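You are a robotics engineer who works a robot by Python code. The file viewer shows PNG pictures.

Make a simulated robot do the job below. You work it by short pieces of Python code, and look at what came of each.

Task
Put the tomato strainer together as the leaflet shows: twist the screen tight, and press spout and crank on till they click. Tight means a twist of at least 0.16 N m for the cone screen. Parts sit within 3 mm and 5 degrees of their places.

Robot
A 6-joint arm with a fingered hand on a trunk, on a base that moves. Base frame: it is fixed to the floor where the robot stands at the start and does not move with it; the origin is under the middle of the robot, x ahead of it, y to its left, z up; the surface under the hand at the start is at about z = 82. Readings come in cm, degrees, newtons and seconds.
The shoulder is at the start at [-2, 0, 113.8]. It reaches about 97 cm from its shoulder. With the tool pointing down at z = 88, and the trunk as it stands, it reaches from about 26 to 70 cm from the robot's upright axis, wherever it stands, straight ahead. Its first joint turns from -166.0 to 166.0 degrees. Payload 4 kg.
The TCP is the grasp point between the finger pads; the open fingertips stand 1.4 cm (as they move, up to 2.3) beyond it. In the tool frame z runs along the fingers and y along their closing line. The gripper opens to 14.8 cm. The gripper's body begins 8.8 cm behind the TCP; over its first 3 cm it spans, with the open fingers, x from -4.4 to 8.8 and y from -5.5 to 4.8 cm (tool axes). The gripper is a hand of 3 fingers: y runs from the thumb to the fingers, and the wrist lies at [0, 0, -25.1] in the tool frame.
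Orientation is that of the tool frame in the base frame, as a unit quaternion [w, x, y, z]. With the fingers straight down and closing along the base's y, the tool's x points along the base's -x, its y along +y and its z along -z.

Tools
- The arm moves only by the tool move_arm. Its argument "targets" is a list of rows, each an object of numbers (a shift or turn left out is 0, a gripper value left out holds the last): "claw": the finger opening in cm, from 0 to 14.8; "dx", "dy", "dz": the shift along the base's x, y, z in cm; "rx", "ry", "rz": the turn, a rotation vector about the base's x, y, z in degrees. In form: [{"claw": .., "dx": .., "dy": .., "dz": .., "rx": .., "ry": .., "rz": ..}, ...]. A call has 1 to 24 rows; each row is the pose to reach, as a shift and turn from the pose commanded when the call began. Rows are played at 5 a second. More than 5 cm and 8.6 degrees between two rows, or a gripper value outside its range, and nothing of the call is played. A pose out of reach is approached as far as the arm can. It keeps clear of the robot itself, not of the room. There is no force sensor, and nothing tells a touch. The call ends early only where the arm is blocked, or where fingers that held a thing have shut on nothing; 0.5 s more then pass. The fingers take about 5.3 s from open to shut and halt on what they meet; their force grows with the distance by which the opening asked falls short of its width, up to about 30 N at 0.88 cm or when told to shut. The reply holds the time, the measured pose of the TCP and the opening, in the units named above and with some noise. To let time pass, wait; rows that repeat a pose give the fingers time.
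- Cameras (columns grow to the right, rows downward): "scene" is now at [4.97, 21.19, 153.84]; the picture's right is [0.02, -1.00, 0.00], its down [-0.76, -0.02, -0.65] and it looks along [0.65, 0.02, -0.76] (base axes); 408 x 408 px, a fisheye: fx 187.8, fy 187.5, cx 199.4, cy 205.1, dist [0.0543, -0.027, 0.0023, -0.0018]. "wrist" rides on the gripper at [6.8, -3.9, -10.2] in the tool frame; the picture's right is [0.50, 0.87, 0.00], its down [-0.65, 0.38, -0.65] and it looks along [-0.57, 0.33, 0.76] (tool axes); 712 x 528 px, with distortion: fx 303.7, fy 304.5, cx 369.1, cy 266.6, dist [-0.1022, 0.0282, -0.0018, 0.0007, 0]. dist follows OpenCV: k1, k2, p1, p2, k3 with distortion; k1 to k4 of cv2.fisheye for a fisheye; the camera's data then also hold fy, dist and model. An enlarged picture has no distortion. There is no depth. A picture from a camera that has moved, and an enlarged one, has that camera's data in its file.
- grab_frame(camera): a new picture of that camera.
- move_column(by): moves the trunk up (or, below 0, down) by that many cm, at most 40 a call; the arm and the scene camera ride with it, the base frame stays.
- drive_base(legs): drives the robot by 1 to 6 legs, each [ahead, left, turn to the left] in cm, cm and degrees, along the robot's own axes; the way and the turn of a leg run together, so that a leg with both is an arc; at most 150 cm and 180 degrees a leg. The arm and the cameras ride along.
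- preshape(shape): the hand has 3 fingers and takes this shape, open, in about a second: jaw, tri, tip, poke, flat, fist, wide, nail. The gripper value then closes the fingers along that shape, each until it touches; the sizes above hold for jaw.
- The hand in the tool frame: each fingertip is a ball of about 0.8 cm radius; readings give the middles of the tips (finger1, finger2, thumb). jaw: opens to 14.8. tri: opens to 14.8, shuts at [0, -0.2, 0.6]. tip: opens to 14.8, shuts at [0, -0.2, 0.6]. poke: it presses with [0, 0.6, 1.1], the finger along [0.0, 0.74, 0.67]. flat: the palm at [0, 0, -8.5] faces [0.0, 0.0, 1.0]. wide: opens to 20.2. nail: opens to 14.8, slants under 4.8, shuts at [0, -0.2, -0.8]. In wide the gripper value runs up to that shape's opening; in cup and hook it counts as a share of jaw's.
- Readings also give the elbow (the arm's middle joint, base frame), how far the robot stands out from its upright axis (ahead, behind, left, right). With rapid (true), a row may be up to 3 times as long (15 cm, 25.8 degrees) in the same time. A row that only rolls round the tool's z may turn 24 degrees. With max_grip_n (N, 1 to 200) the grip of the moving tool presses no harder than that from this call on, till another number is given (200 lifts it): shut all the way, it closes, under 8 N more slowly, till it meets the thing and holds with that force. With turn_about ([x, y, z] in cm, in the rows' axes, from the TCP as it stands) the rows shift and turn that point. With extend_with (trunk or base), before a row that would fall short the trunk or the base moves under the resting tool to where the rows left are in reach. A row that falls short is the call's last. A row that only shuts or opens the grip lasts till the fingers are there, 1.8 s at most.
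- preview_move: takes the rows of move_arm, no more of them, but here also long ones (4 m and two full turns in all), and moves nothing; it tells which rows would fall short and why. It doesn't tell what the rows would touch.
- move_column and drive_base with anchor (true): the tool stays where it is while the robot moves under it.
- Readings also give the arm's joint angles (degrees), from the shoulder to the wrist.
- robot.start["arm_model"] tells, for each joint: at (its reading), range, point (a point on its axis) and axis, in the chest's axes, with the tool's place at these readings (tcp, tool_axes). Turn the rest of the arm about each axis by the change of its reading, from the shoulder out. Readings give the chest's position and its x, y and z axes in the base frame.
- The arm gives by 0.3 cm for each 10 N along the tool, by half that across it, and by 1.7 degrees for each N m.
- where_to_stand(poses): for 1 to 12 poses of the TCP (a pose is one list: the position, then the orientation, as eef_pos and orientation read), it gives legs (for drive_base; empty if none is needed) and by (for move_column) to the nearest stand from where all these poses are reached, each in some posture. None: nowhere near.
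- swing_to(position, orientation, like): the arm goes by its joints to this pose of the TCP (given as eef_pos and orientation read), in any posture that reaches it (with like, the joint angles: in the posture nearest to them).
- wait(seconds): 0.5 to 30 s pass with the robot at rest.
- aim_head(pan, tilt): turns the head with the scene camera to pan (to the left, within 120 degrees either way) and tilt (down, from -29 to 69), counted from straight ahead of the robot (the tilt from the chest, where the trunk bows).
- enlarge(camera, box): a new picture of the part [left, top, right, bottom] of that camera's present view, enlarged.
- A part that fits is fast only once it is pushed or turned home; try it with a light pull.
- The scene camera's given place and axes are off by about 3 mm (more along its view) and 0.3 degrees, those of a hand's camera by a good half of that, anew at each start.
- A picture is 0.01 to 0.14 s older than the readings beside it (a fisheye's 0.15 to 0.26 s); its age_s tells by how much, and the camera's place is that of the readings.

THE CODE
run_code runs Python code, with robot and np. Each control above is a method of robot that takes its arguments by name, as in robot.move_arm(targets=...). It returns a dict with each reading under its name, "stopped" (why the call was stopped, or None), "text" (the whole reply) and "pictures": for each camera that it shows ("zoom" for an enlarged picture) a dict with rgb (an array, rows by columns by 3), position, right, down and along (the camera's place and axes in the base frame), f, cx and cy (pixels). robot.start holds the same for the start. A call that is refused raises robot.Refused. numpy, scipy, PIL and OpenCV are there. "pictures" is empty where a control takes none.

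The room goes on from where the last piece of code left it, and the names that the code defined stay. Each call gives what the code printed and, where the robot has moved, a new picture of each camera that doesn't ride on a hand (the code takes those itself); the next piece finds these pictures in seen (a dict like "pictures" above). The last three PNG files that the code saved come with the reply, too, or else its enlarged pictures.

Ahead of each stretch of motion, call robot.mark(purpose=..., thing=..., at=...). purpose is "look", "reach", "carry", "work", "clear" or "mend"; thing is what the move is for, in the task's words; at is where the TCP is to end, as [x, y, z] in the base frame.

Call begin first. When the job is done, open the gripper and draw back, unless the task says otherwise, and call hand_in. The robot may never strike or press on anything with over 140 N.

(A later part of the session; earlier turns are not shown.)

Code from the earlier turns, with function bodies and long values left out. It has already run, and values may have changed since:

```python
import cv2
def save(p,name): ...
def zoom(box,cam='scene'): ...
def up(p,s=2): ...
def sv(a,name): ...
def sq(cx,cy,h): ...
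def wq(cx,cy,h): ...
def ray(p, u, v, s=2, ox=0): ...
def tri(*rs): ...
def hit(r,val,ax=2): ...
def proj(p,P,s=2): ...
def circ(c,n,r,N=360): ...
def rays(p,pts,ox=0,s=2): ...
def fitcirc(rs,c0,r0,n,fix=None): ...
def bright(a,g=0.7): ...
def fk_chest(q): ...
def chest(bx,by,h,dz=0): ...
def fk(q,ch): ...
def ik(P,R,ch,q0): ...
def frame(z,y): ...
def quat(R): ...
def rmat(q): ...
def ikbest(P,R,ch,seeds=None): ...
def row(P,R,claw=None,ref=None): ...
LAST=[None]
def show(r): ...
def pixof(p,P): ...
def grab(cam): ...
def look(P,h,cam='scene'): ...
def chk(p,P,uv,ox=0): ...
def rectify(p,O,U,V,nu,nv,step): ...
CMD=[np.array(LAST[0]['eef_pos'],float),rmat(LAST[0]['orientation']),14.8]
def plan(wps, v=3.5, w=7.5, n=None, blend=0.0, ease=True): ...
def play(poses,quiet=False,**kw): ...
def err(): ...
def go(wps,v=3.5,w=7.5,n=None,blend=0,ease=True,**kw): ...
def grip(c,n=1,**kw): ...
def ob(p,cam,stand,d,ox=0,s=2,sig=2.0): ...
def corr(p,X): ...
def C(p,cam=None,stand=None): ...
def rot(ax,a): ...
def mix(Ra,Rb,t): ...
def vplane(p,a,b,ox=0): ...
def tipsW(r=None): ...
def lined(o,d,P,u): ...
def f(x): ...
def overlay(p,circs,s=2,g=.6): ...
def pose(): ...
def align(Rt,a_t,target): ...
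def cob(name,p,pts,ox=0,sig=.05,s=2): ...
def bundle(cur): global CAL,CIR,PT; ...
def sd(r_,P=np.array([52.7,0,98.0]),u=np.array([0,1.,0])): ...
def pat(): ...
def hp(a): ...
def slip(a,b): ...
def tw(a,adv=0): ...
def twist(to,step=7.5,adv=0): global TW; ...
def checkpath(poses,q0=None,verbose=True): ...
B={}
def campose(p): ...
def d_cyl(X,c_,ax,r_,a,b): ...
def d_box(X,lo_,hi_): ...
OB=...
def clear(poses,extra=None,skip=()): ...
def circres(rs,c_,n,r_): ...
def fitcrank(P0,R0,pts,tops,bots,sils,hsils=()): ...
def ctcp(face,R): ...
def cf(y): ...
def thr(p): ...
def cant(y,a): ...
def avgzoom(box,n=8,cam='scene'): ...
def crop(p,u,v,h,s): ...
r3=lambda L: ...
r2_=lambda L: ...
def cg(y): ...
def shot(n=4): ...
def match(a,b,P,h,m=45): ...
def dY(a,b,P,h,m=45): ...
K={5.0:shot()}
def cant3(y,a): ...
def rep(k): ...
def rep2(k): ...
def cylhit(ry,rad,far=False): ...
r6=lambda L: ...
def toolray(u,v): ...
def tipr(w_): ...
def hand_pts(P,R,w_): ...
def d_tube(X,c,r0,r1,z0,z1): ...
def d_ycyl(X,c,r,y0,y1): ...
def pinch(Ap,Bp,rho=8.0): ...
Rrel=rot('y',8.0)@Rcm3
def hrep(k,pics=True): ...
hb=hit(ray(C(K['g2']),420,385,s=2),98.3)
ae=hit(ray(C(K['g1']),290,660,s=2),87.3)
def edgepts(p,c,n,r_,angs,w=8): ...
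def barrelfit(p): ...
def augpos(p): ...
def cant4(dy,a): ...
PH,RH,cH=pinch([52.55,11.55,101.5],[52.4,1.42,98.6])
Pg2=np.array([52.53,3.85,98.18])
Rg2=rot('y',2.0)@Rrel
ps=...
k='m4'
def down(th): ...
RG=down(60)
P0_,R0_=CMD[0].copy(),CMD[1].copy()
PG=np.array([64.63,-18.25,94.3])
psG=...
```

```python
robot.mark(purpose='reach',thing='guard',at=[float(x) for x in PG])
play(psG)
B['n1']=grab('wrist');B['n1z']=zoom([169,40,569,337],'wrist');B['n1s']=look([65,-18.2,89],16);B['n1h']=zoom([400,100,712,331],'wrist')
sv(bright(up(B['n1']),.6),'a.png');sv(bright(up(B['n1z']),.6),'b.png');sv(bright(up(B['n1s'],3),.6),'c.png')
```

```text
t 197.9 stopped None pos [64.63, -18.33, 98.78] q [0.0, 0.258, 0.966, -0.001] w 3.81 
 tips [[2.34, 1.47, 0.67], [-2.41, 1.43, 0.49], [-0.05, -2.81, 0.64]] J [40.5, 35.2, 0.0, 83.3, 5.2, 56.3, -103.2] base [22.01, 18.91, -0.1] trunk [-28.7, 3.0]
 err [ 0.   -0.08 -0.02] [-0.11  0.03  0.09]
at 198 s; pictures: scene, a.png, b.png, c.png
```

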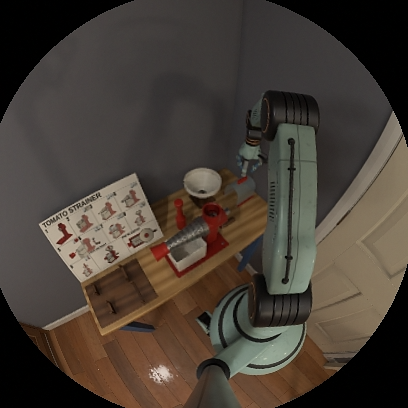

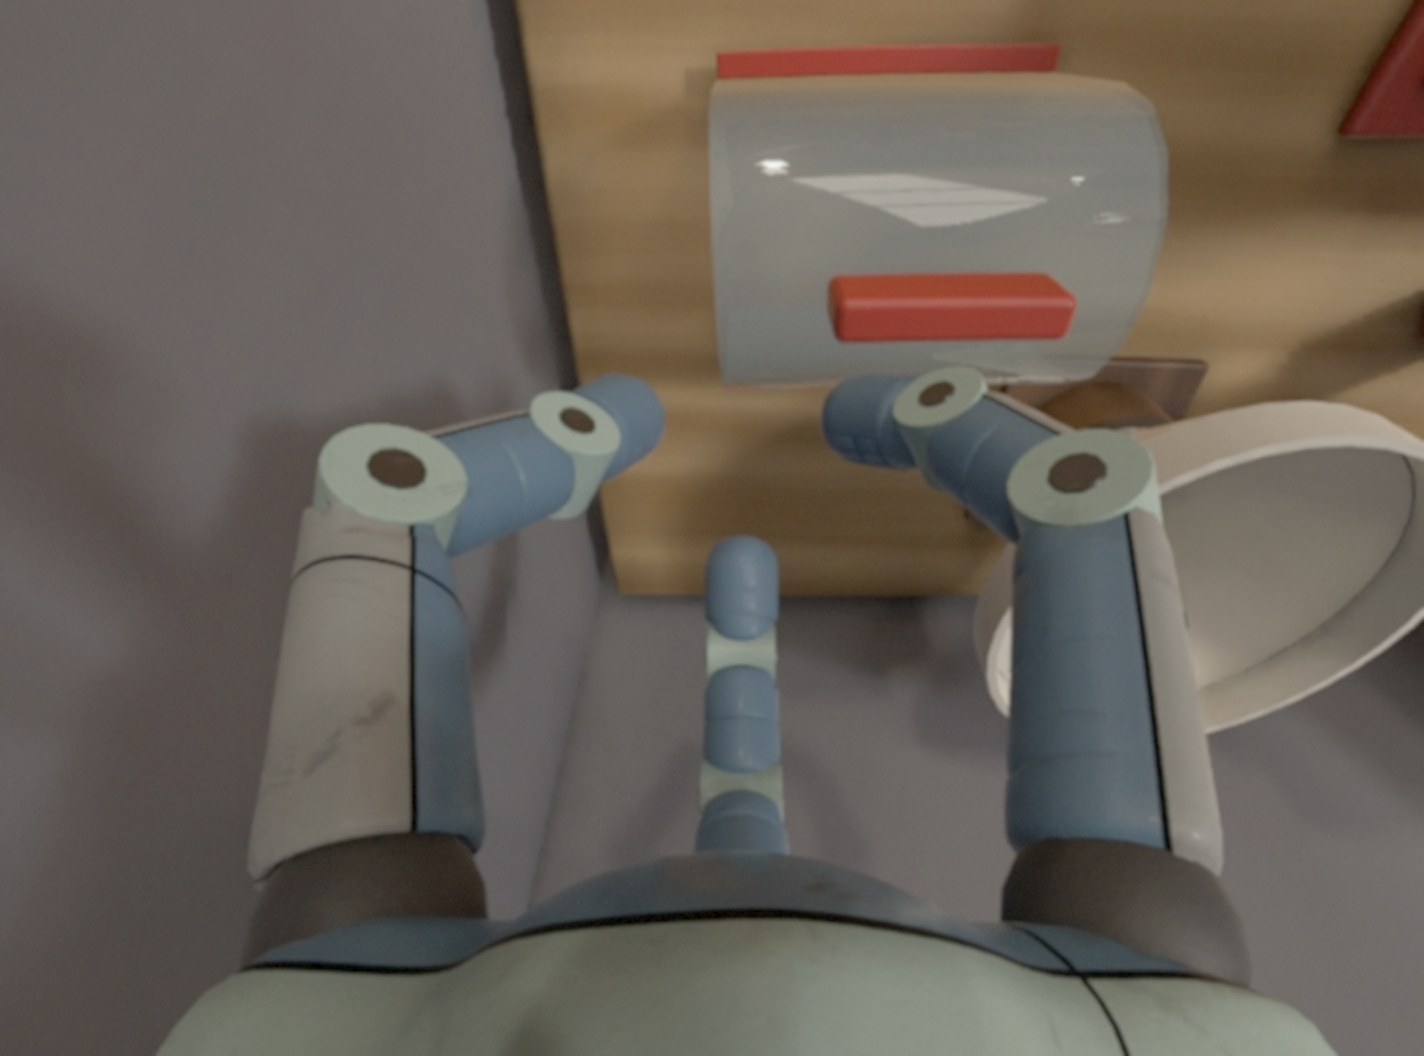

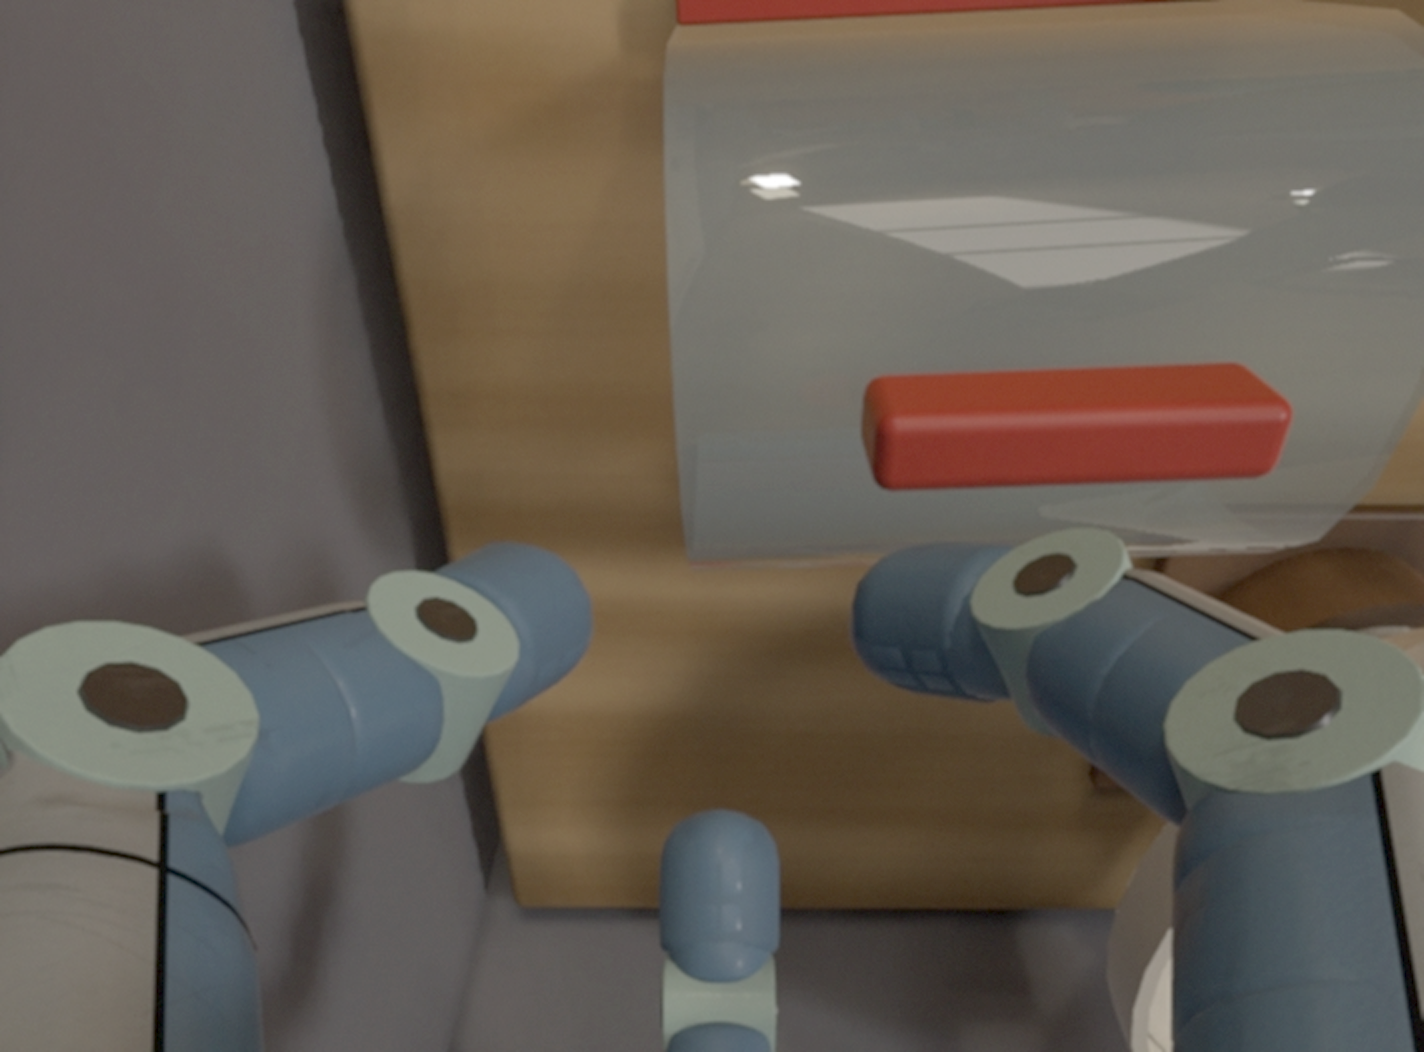

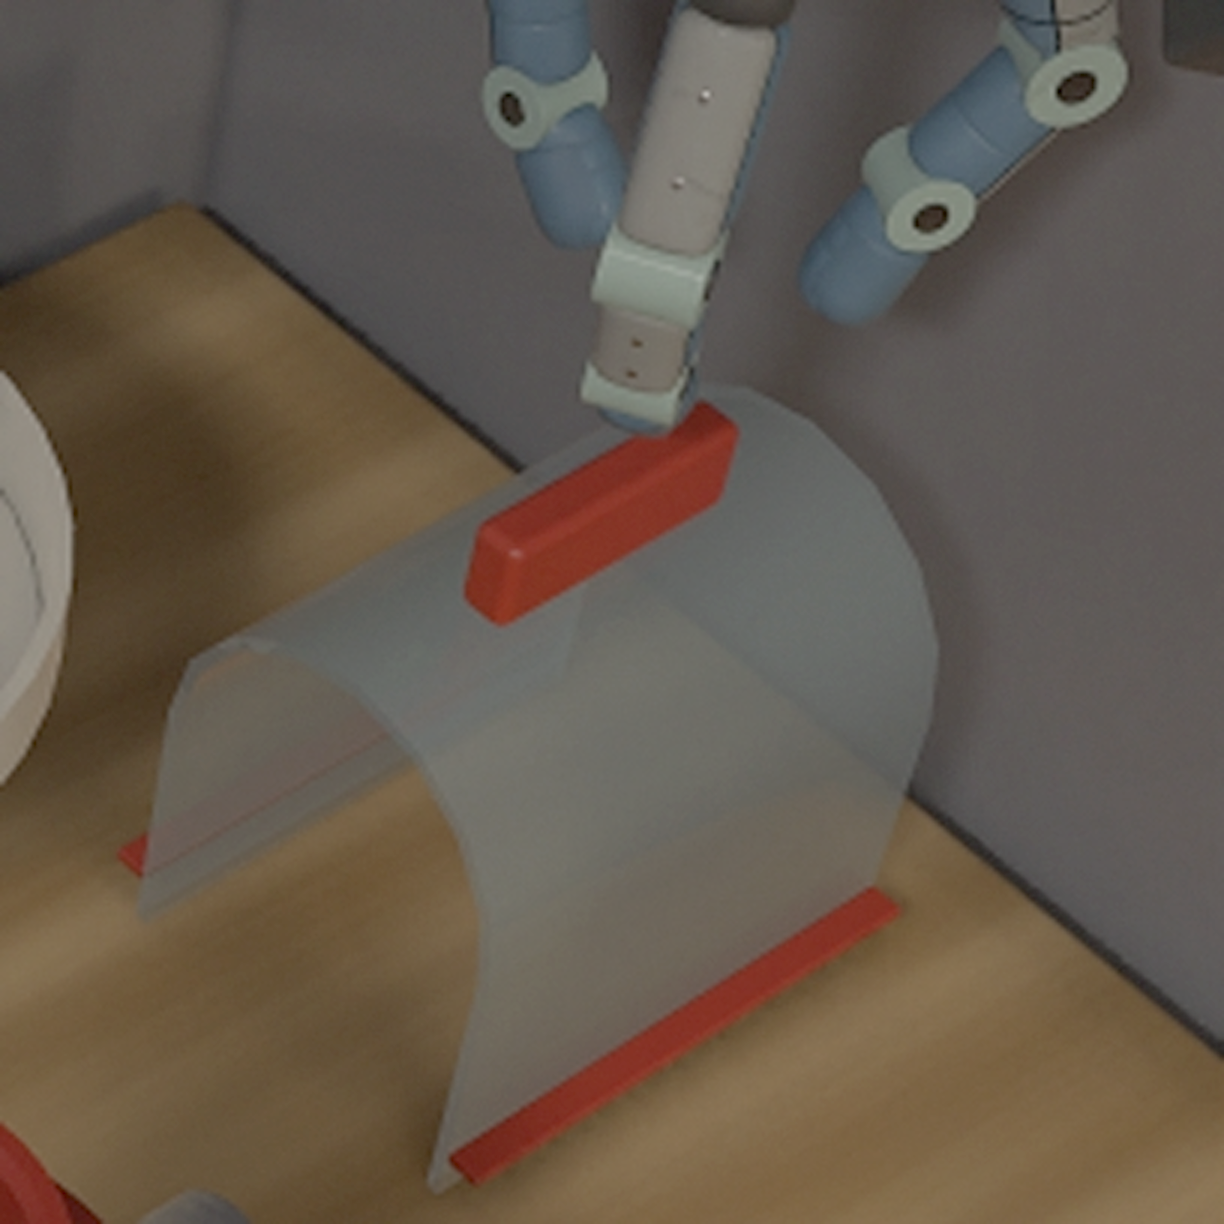

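```python
S=C(B['n1s']);Wz=C(B['n1z']);Wf=C(B['n1'])
print('skirt near left',hit(ray(S,436,1193,s=3),81.9),'far left',hit(ray(S,140,912,s=3),81.9))
print('handle top near-left',tri([ray(S,516,553,s=3),ray(Wz,1288,402)]) if True else 0)
print('handle top near-right',tri([ray(S,738,430,s=3),ray(Wz,878,417)]))
print('handle top far-left',tri([ray(S,480,527,s=3),ray(Wz,1272,474)]))
print('handle top far-right',tri([ray(S,703,401,s=3),ray(Wz,878,489)]))
print('handle bot near-left',tri([ray(S,500,626,s=3),ray(Wz,1243,364)]))
print('strip left',tri([ray(S,476,1180,s=3),ray(Wf,1058,46)]),'strip right',tri([ray(S,900,907,s=3),ray(Wf,718,54)]))
def topv(p,z): return bright(rectify(C(p),[80,5,z],[0,-1,0],[-1,0,0],600,500,.06),.6)
sv(np.vstack([np.hstack([topv(B['right'],82.5),topv(B['n1s'],82.5)]),np.hstack([topv(B['wsp'],82.5),topv(B['c5s'],82.5)])]),'a.png')
sv(np.hstack([bright(up(B['right']),.6),bright(up(B['p1s']),.6)]),'b.png')
```

```text
skirt near left [ 59.62 -10.92  81.9 ] far left [ 68.72 -10.85  81.9 ]
Traceback (most recent call last):
  File "code132", line 3, in <module>
    print('handle top near-left',tri([ray(S,516,553,s=3),ray(Wz,1288,402)]) if True else 0)
                                 ~~~^^^^^^^^^^^^^^^^^^^^^^^^^^^^^^^^^^^^^^^
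  File "code5", line 15, in tri
    M=np.eye(3)-np.outer(d,d);A+=M;b+=M@o
      ~~~~~~~~~^~~~~~~~~~~~~~
ValueError: operands could not be broadcast together with shapes (3,3) (6,6)
at 198 s; pictures: none, as the robot has not moved
```

```python
print('handle top near-left',tri(ray(S,516,553,s=3),ray(Wz,1288,402)))
print('handle top near-right',tri(ray(S,738,430,s=3),ray(Wz,878,417)))
print('handle top far-left',tri(ray(S,480,527,s=3),ray(Wz,1272,474)))
print('handle top far-right',tri(ray(S,703,401,s=3),ray(Wz,878,489)))
print('handle bot near-left',tri(ray(S,500,626,s=3),ray(Wz,1243,364)))
print('strip left',tri(ray(S,476,1180,s=3),ray(Wf,1058,46)),'strip right',tri(ray(S,900,907,s=3),ray(Wf,718,54)))
def topv(p,z): return bright(rectify(C(p),[80,5,z],[0,-1,0],[-1,0,0],600,500,.06),.6)
sv(np.vstack([np.hstack([topv(B['right'],82.5),topv(B['n1s'],82.5)]),np.hstack([topv(B['wsp'],82.5),topv(B['c5s'],82.5)])]),'a.png')
sv(np.hstack([bright(up(B['right']),.6),bright(up(B['p1s']),.6)]),'b.png')
```

```text
handle top near-left (array([ 61.33, -11.54,  97.42]), 0.51)
handle top near-right (array([ 61.16, -16.46,  98.01]), 0.36)
handle top far-left (array([ 62.18, -11.43,  97.42]), 0.5)
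handle top far-right (array([ 62.  , -16.39,  98.06]), 0.38)
handle bot near-left (array([ 61.3 , -11.44,  95.79]), 0.43)
strip left (array([56.97, -8.74, 86.63]), 0.17) strip right (array([ 57.06, -19.18,  87.62]), 0.16)
at 198 s; pictures: a.png, b.png
```

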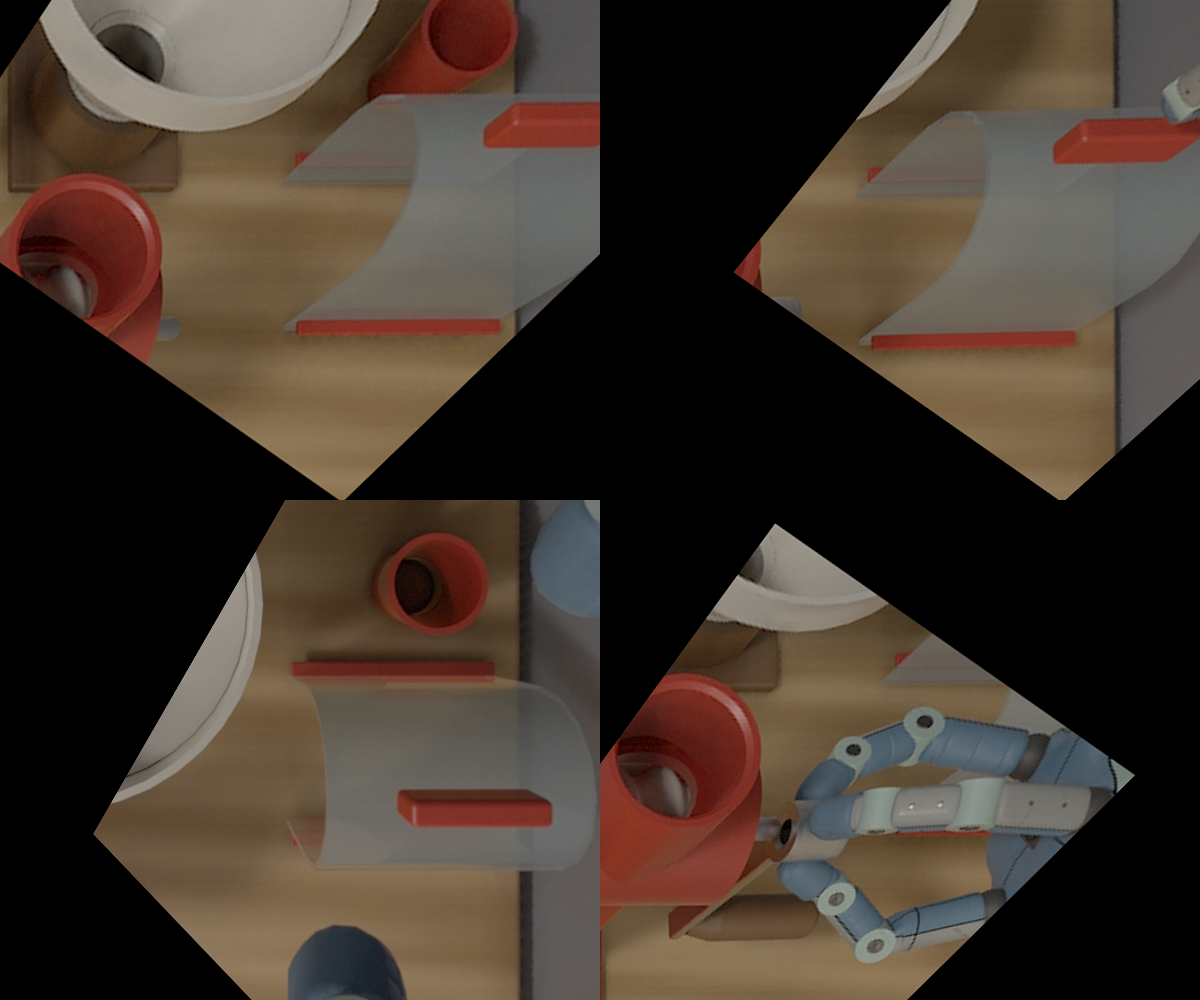

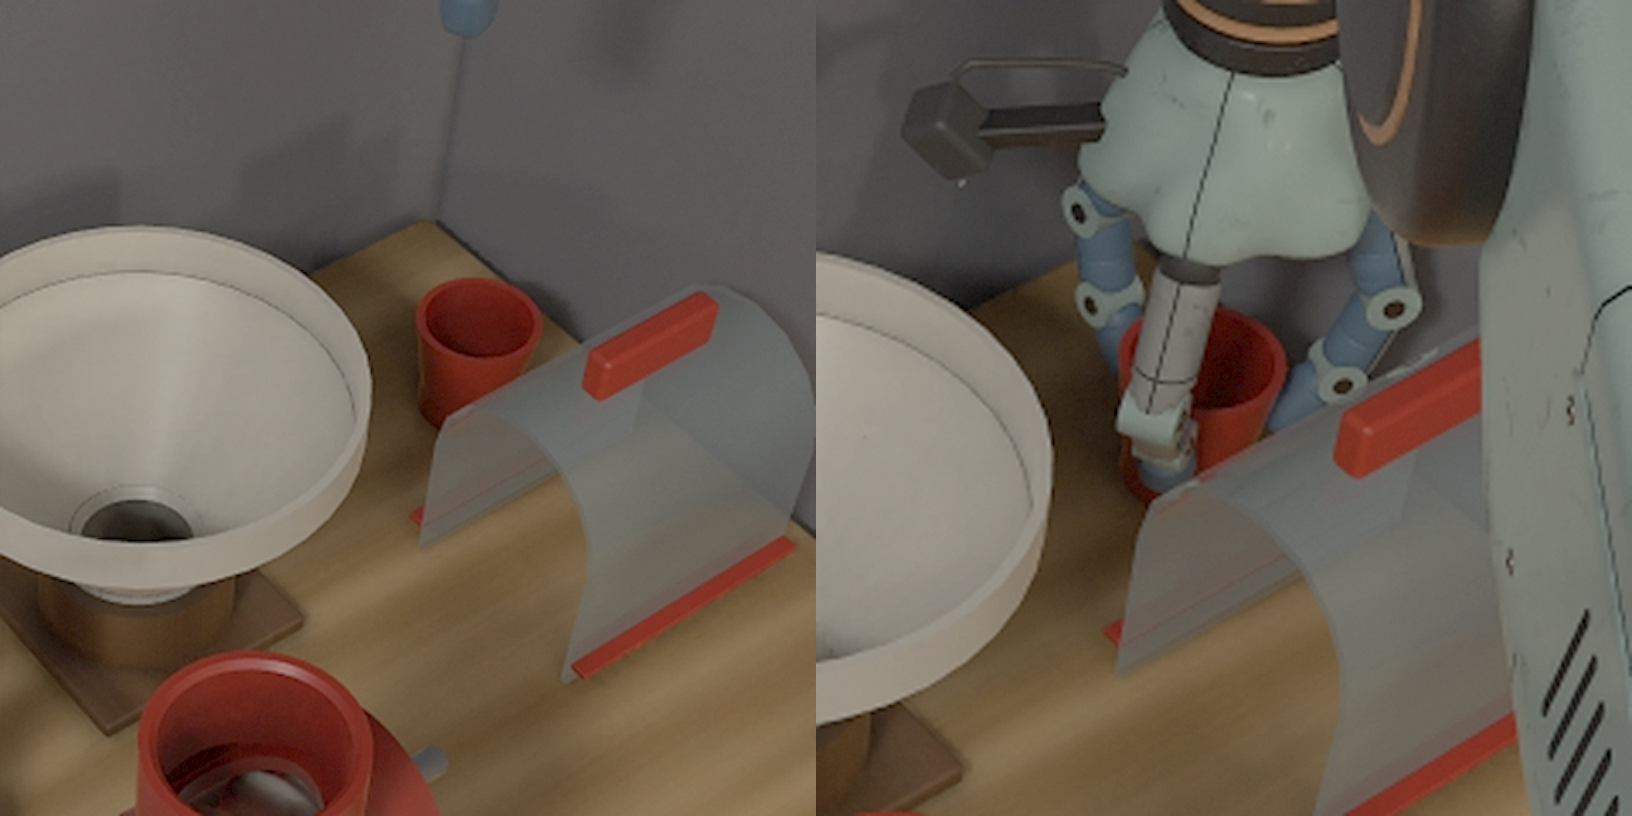

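```python
import time
B['n2']=grab('wrist');B['n2s']=look([64,-14,89],18)
print(B['n2'].get('age_s'),B['n2s'].get('age_s'))
time.sleep(0.6)
B['n3']=grab('wrist');B['n3s']=look([64,-14,89],18)
sv(np.vstack([np.hstack([topv(B['n2s'],82.5),topv(B['n3s'],82.5)]),np.hstack([topv(B['n2'],82.5),topv(B['n3'],82.5)])]),'a.png')
sv(bright(up(B['n3']),.6),'b.png');sv(bright(up(B['n3s'],3),.6),'c.png')
```

```text
0.045 0.219
at 198 s; pictures: a.png, b.png, c.png
```

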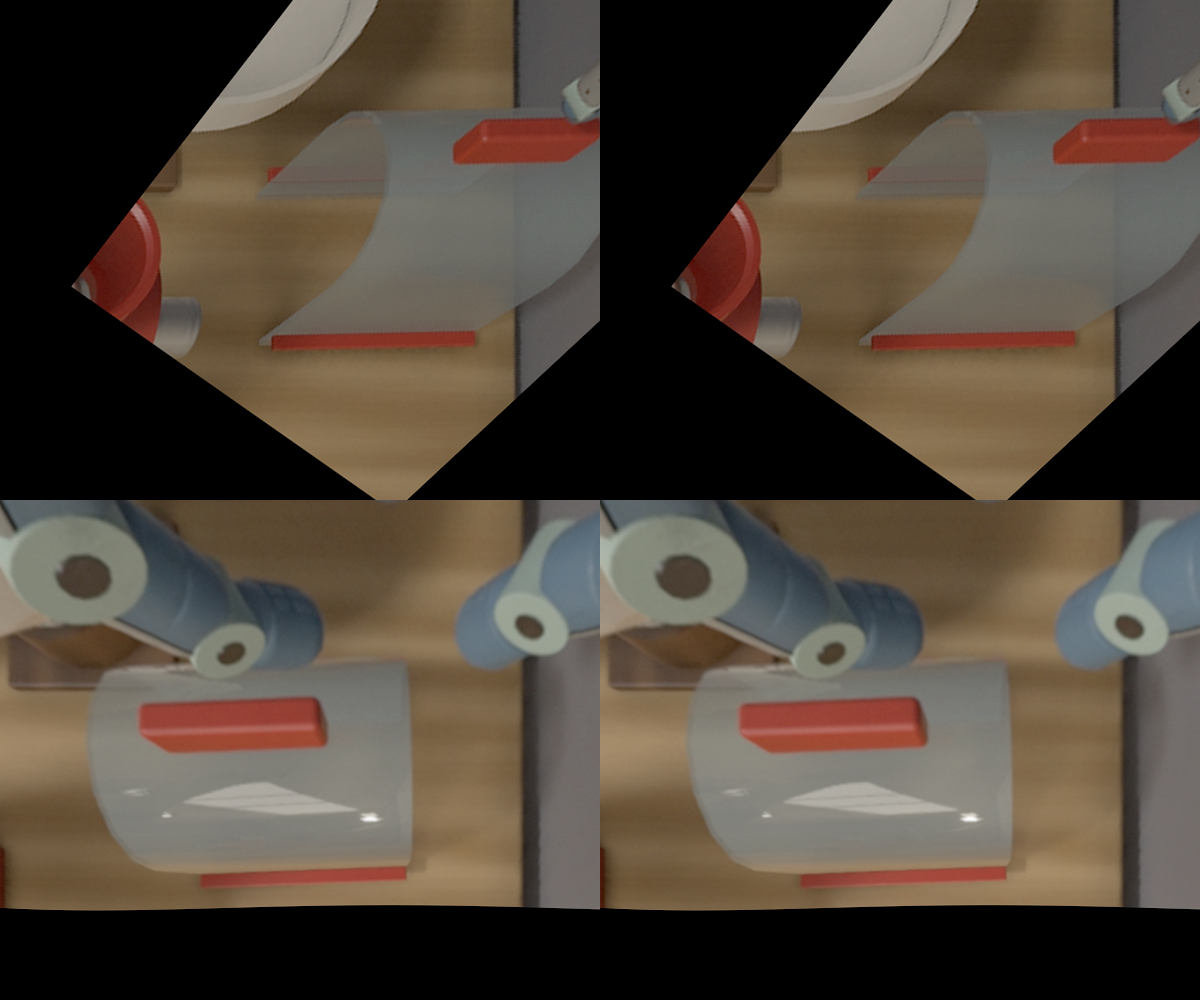

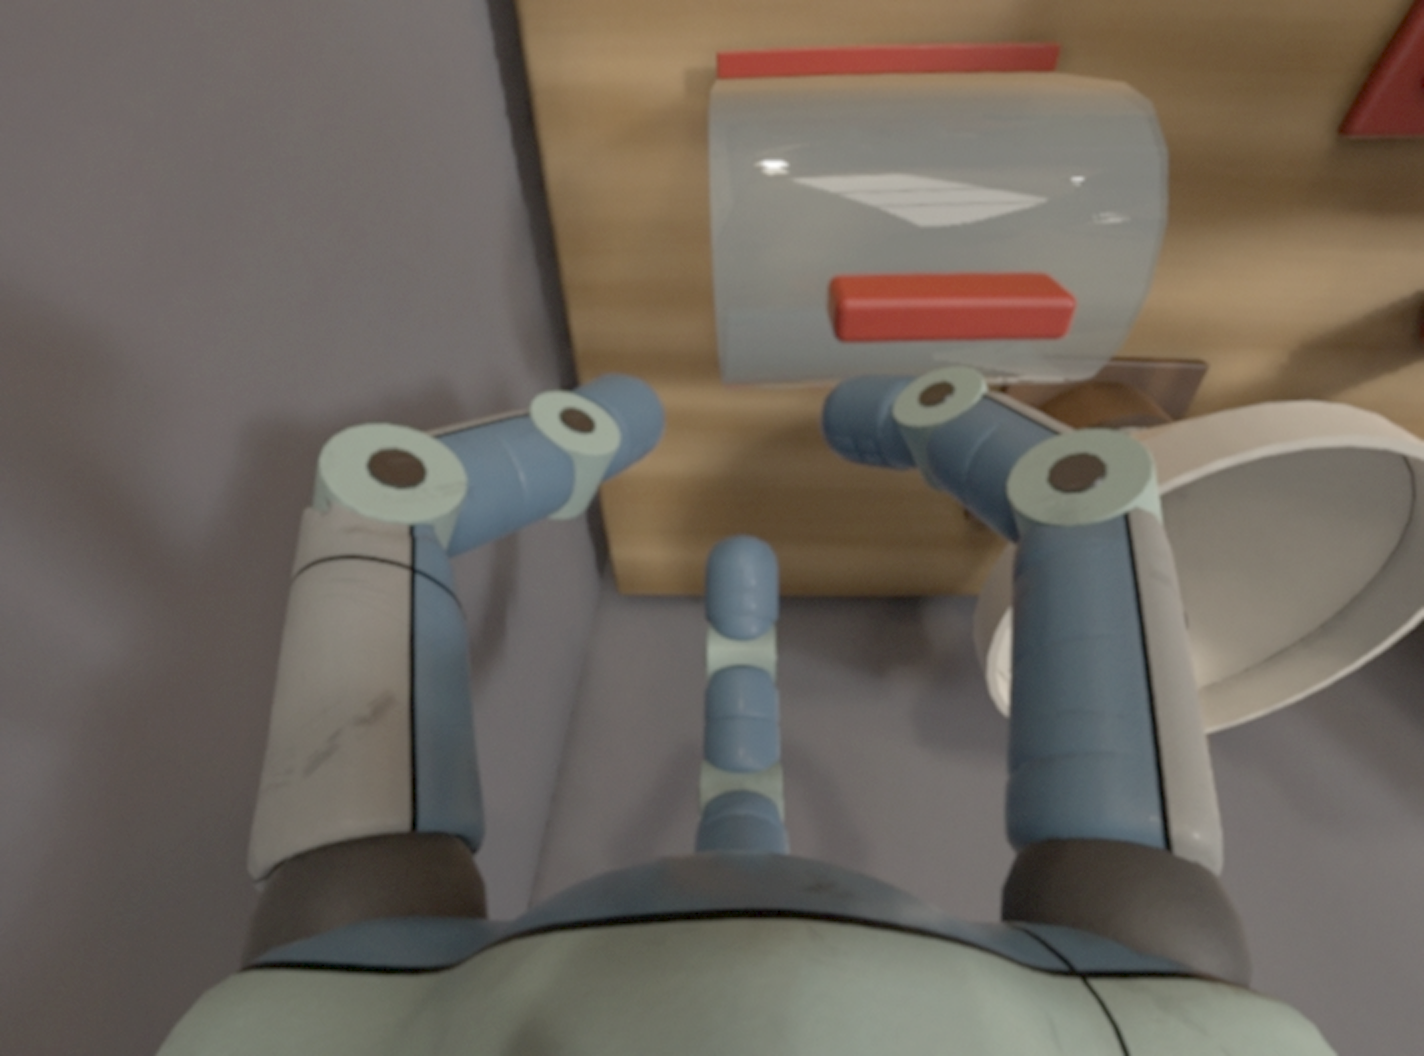

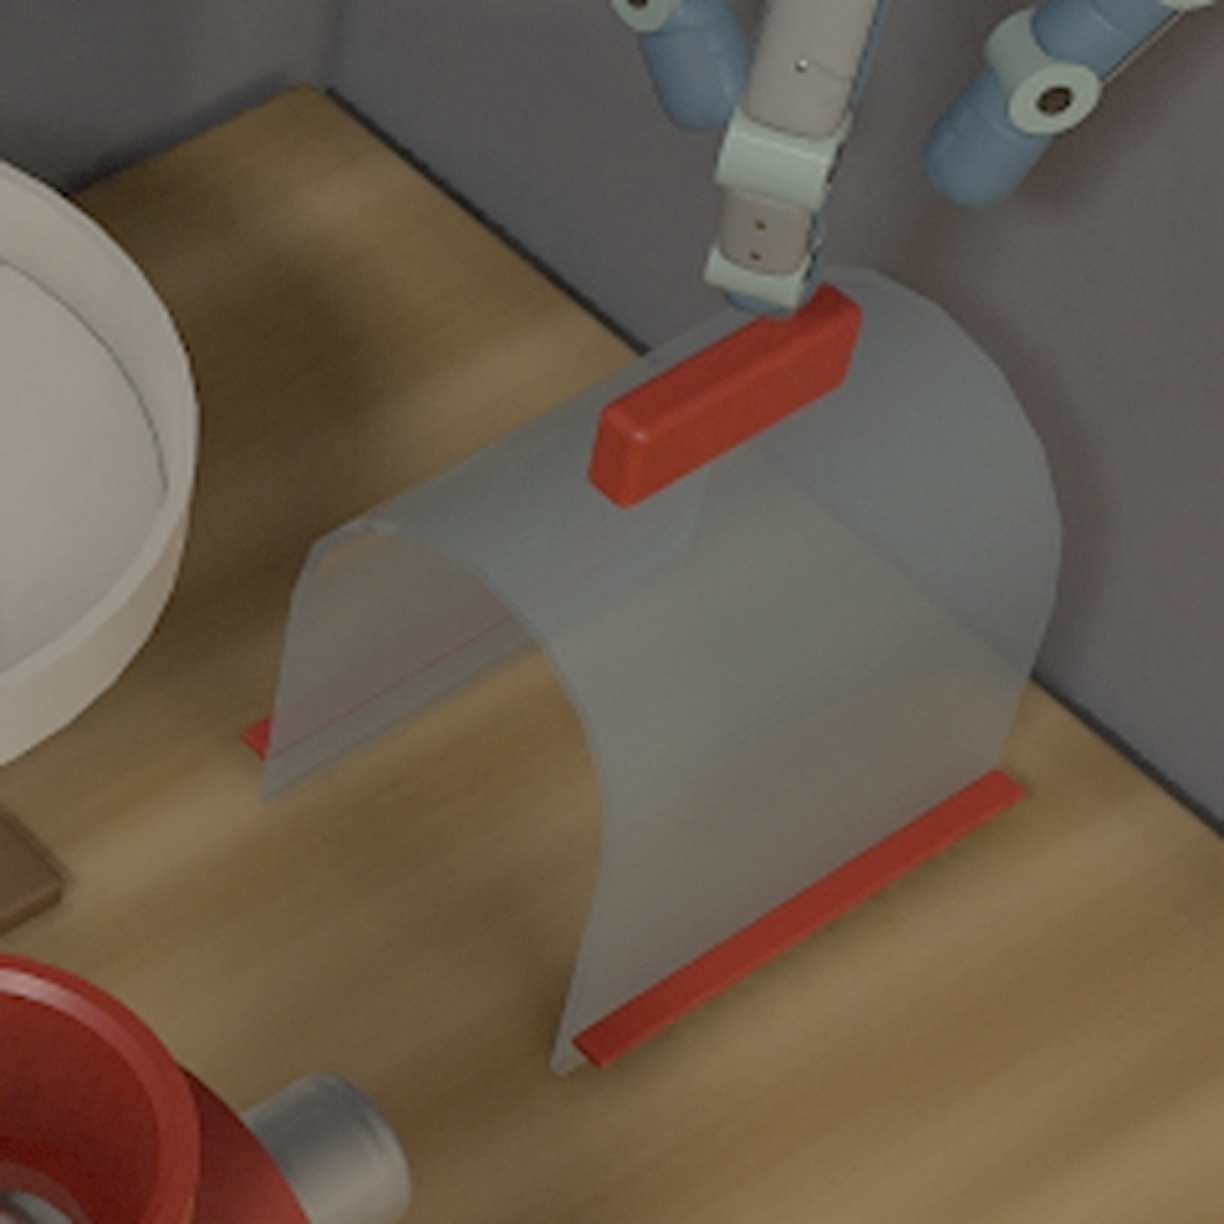

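```python
LAST[0]=robot.wait(seconds=0.5)
B['n4']=grab('wrist');B['n4s']=look([62,-13,89],18);B['n4z']=zoom([310,0,630,237],'wrist')
sv(np.vstack([np.hstack([topv(B['n3s'],82.5),topv(B['n4s'],82.5)]),np.hstack([topv(B['n3'],82.5),topv(B['n4'],82.5)])]),'a.png')
sv(bright(up(B['n4z']),.6),'b.png');sv(bright(up(B['n4s'],3),.6),'c.png')
```

```text
at 198 s; pictures: scene, a.png, b.png, c.png
```

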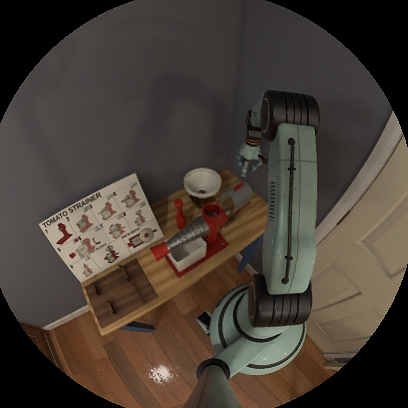

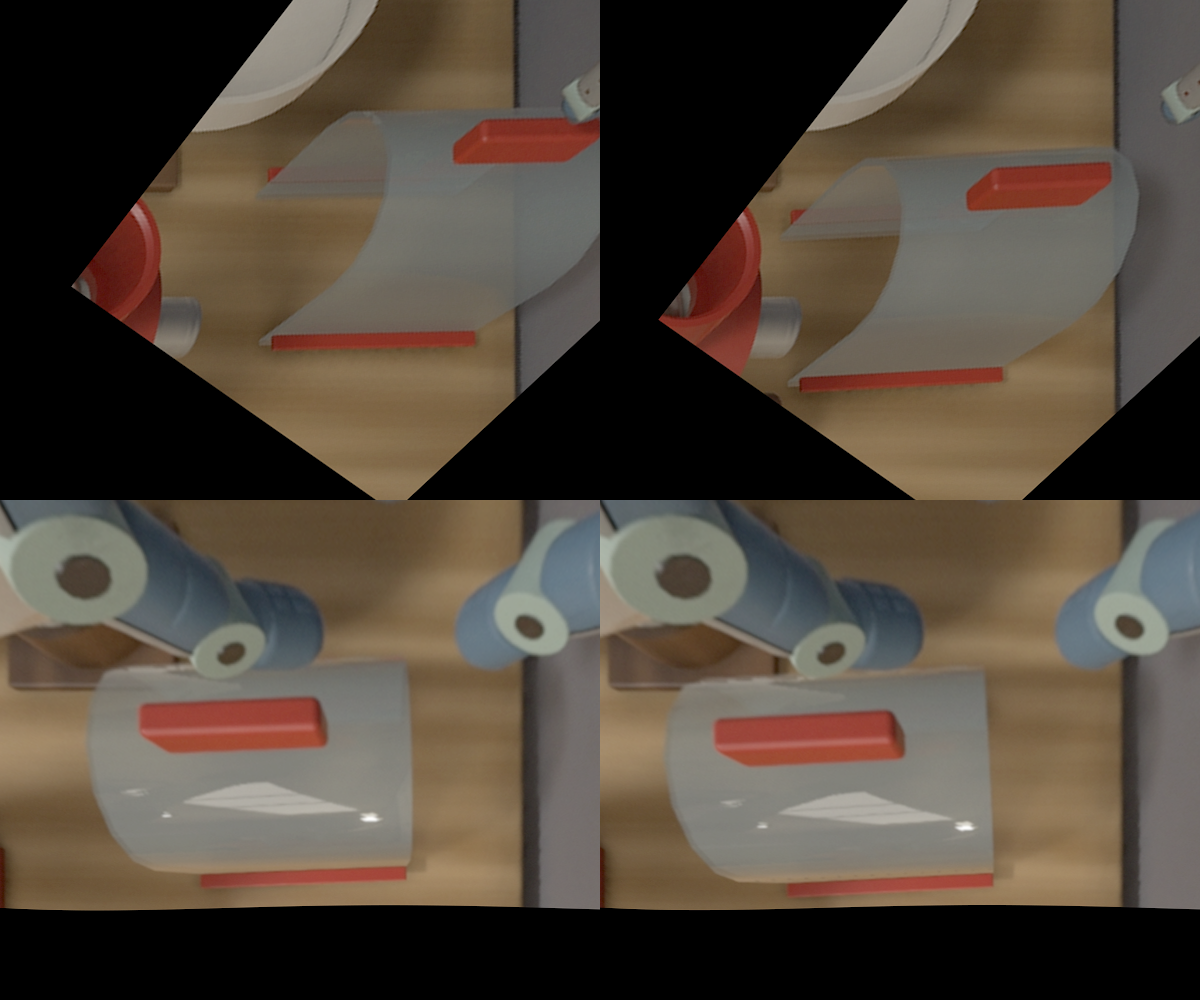

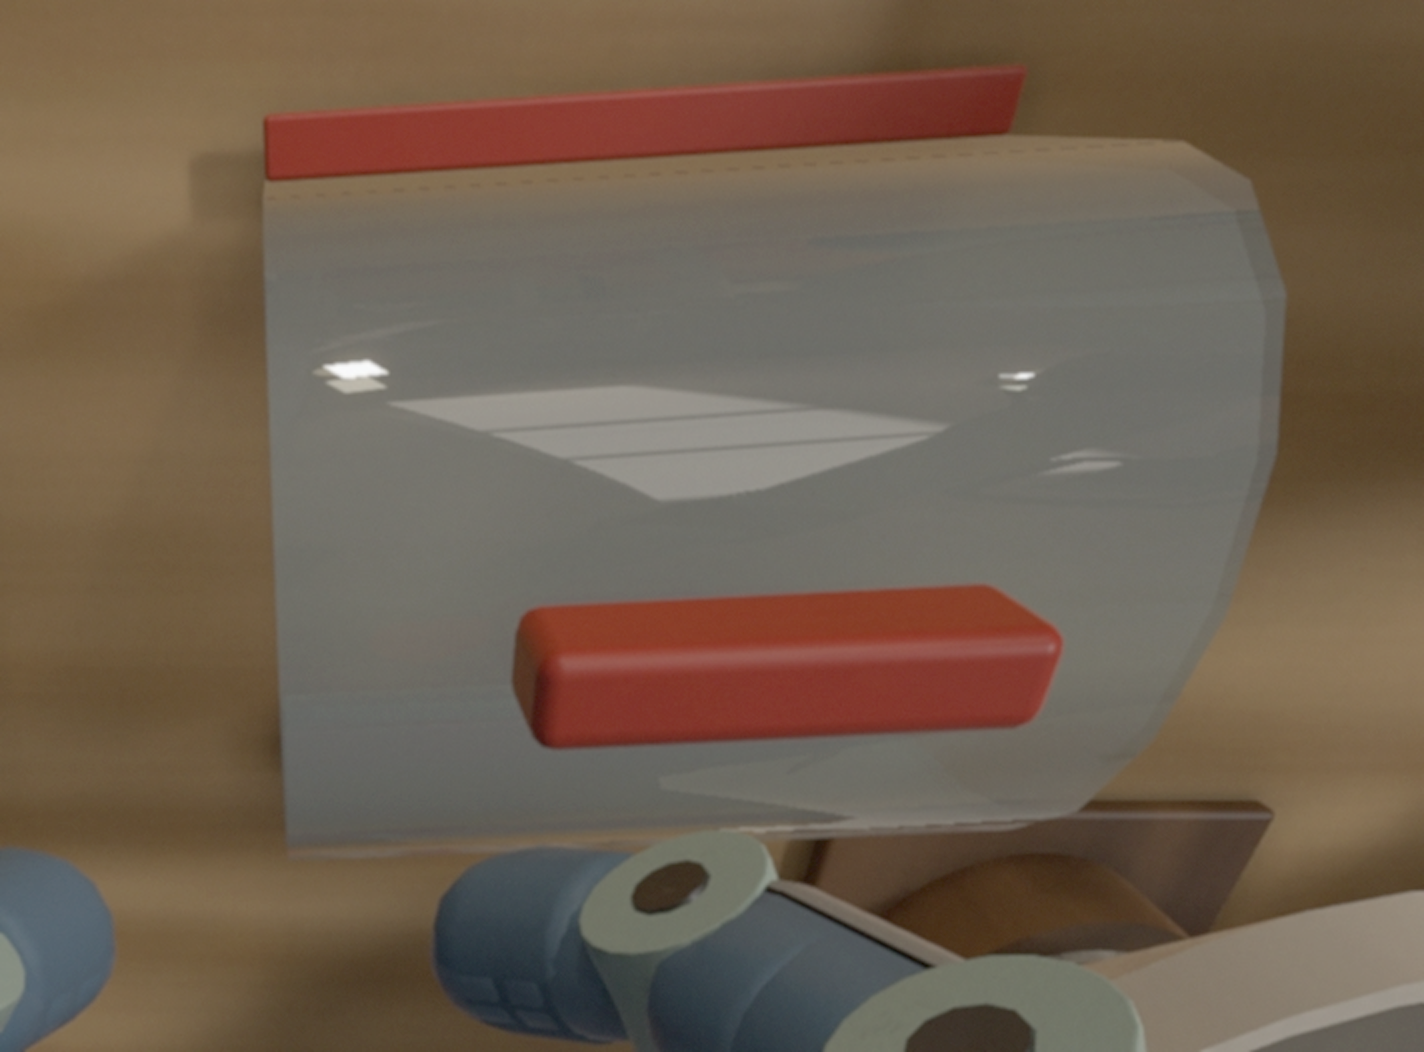

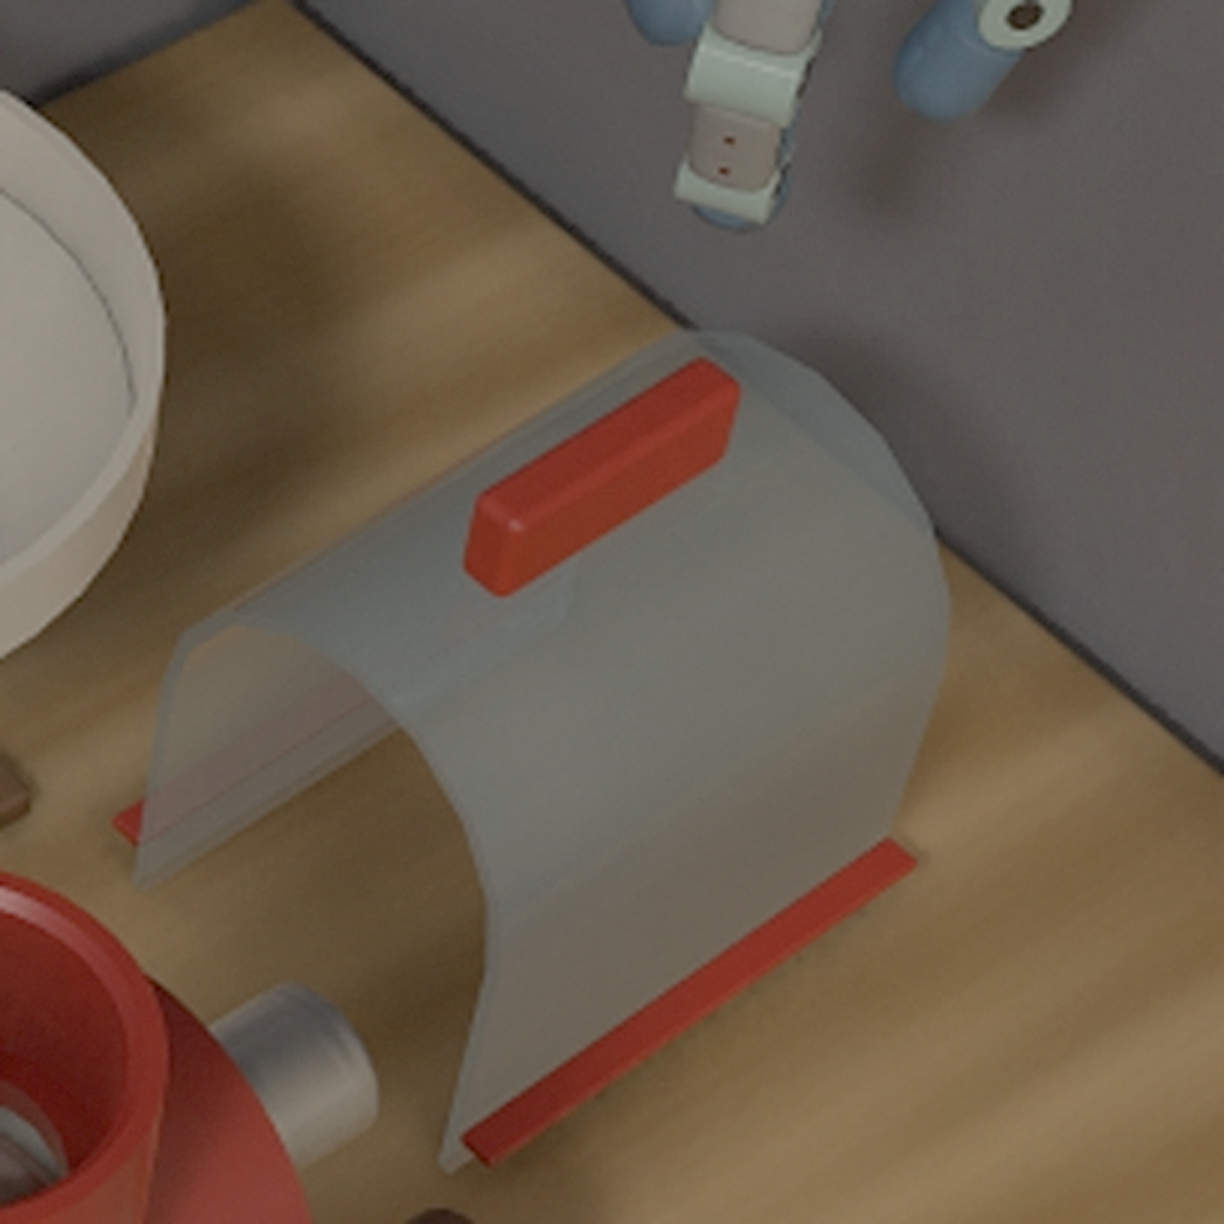

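```python
S=C(B['n4s']);Wz=C(B['n4z'])
G={'hNL':tri(ray(S,515,525,s=3),ray(Wz,1056,643)),'hNR':tri(ray(S,739,387,s=3),ray(Wz,550,664)),'hFL':tri(ray(S,479,497,s=3),ray(Wz,1030,724)),'hFR':tri(ray(S,704,356,s=3),ray(Wz,545,746)),
'hbNL':tri(ray(S,501,599,s=3),ray(Wz,992,585)),'sL':tri(ray(S,489,1159,s=3),ray(Wz,1026,66)),'sR':tri(ray(S,917,859,s=3),ray(Wz,266,116))}
for k,v_ in G.items(): print(k,v_)
print('skirt near left',hit(ray(S,449,1173,s=3),81.9),'far left',hit(ray(S,133,882,s=3),81.9))
zs=(G['sL'][0][2]+G['sR'][0][2])/2
print('strip in',hit(ray(S,462,1138,s=3),zs),hit(ray(S,892,838,s=3),zs),'far strip out',hit(ray(S,113,822,s=3),zs))
d=hit(ray(Wz,1026,66),zs)-hit(ray(Wz,266,116),zs);print(d,np.degrees(np.arctan2(-d[0],d[1])))
d=hit(ray(S,489,1159,s=3),zs)-hit(ray(S,917,859,s=3),zs);print(d,np.degrees(np.arctan2(-d[0],d[1])))
hc=np.mean([G[k][0] for k in ('hNL','hNR','hFL','hFR')],0);print(hc,pose()[0],CMD[0])
print([hit(ray(Wz,*uv_),94.7) for uv_ in ((1056,643),(550,664),(1030,724),(545,746))])
```

```text
hNL (array([61.33, -9.43, 94.73]), 0.03)
hNR (array([ 61.58, -15.13,  94.71]), 0.03)
hFL (array([62.23, -9.36, 94.74]), 0.04)
hFR (array([ 62.48, -15.07,  94.82]), 0.04)
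hbNL (array([61.22, -9.39, 92.88]), 0.02)
sL (array([56.25, -6.6 , 83.35]), 0.01)
sR (array([ 56.84, -18.49,  83.39]), 0.01)
skirt near left [57.1  -6.61 81.9 ] far left [66.22 -6.16 81.9 ]
strip in [56.91 -6.49 83.37] [ 57.53 -18.48  83.37] far strip out [66.81 -5.95 83.37]
[-0.59 11.88  0.  ] 2.860931095408691
[-0.6  11.92  0.  ] 2.8845206169492434
[ 61.9  -12.25  94.75] [ 64.62 -18.33  98.8 ] [ 64.63 -18.25  98.8 ]
[array([61.36, -9.4 , 94.7 ]), array([ 61.61, -15.11,  94.7 ]), array([62.29, -9.32, 94.7 ]), array([ 62.57, -15.03,  94.7 ])]
at 198 s; pictures: none, as the robot has not moved
```

```python
RG=down(62.87);PG=np.array([61.56,-12.25,94.35])
robot.mark(purpose='reach',thing='guard',at=[float(x) for x in PG])
go([(PG+[0,0,3.3],RG,4.0),(PG,RG,3.9)],v=1.7,blend=.7)
B['n5']=zoom([169,0,569,297],'wrist');Wz=C(B['n5'])
uv=proj(Wz,np.array([G[k][0] for k in ('hNL','hNR','hFL','hFR','sL','sR')]),2)
mid=proj(Wz,np.array([[61.9,-12.25,94.75]]),1)[0].astype(int);px=Wz['rgb'][mid[1],mid[0]].astype(int);print(px)
if px[0]>2*px[1]: grip(0.0,max_grip_n=20)
B['n6']=zoom([169,0,569,297],'wrist');B['n6s']=look([62,-12.3,90],16)
ims=[]
for k in ('n5','n6'):
    im=bright(up(B[k]),.6)
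    for a_,b_ in proj(C(B[k]),np.array([G[k_][0] for k_ in ('hNL','hNR','hFL','hFR','sL','sR')]),2): cv2.circle(im,(int(a_),int(b_)),4,(0,255,0),-1)
    ims.append(im)
sv(ims[0],'a.png');sv(ims[1],'b.png');sv(bright(up(B['n6s'],3),.6),'c.png')
```

```text
t 200.2 stopped None pos [61.56, -12.3, 94.16] q [-0.001, 0.235, 0.972, -0.002] w 3.81 
 tips [[2.34, 1.47, 0.67], [-2.41, 1.43, 0.49], [-0.05, -2.81, 0.64]] J [37.1, 31.1, 0.0, 99.7, 5.7, 43.9, -103.7] base [22.01, 18.91, -0.1] trunk [-28.7, 3.0]
 err [ 0.   -0.05 -0.19] [-0.2   0.17 -0.05]
[74 14 10]
t 202.2 stopped None pos [61.55, -12.3, 94.18] q [0.0, 0.235, 0.972, -0.002] w 1.13 
 tips [[0.69, -0.06, 0.48], [-1.52, 0.78, 0.62], [0.03, -0.97, 0.34]] J [37.1, 31.1, 0.0, 99.8, 5.7, 43.8, -103.7] base [22.01, 18.91, -0.1] trunk [-28.7, 3.0]
 err [-0.01 -0.05 -0.17] [-0.22  0.05 -0.05]
at 202 s; pictures: scene, a.png, b.png, c.png
```

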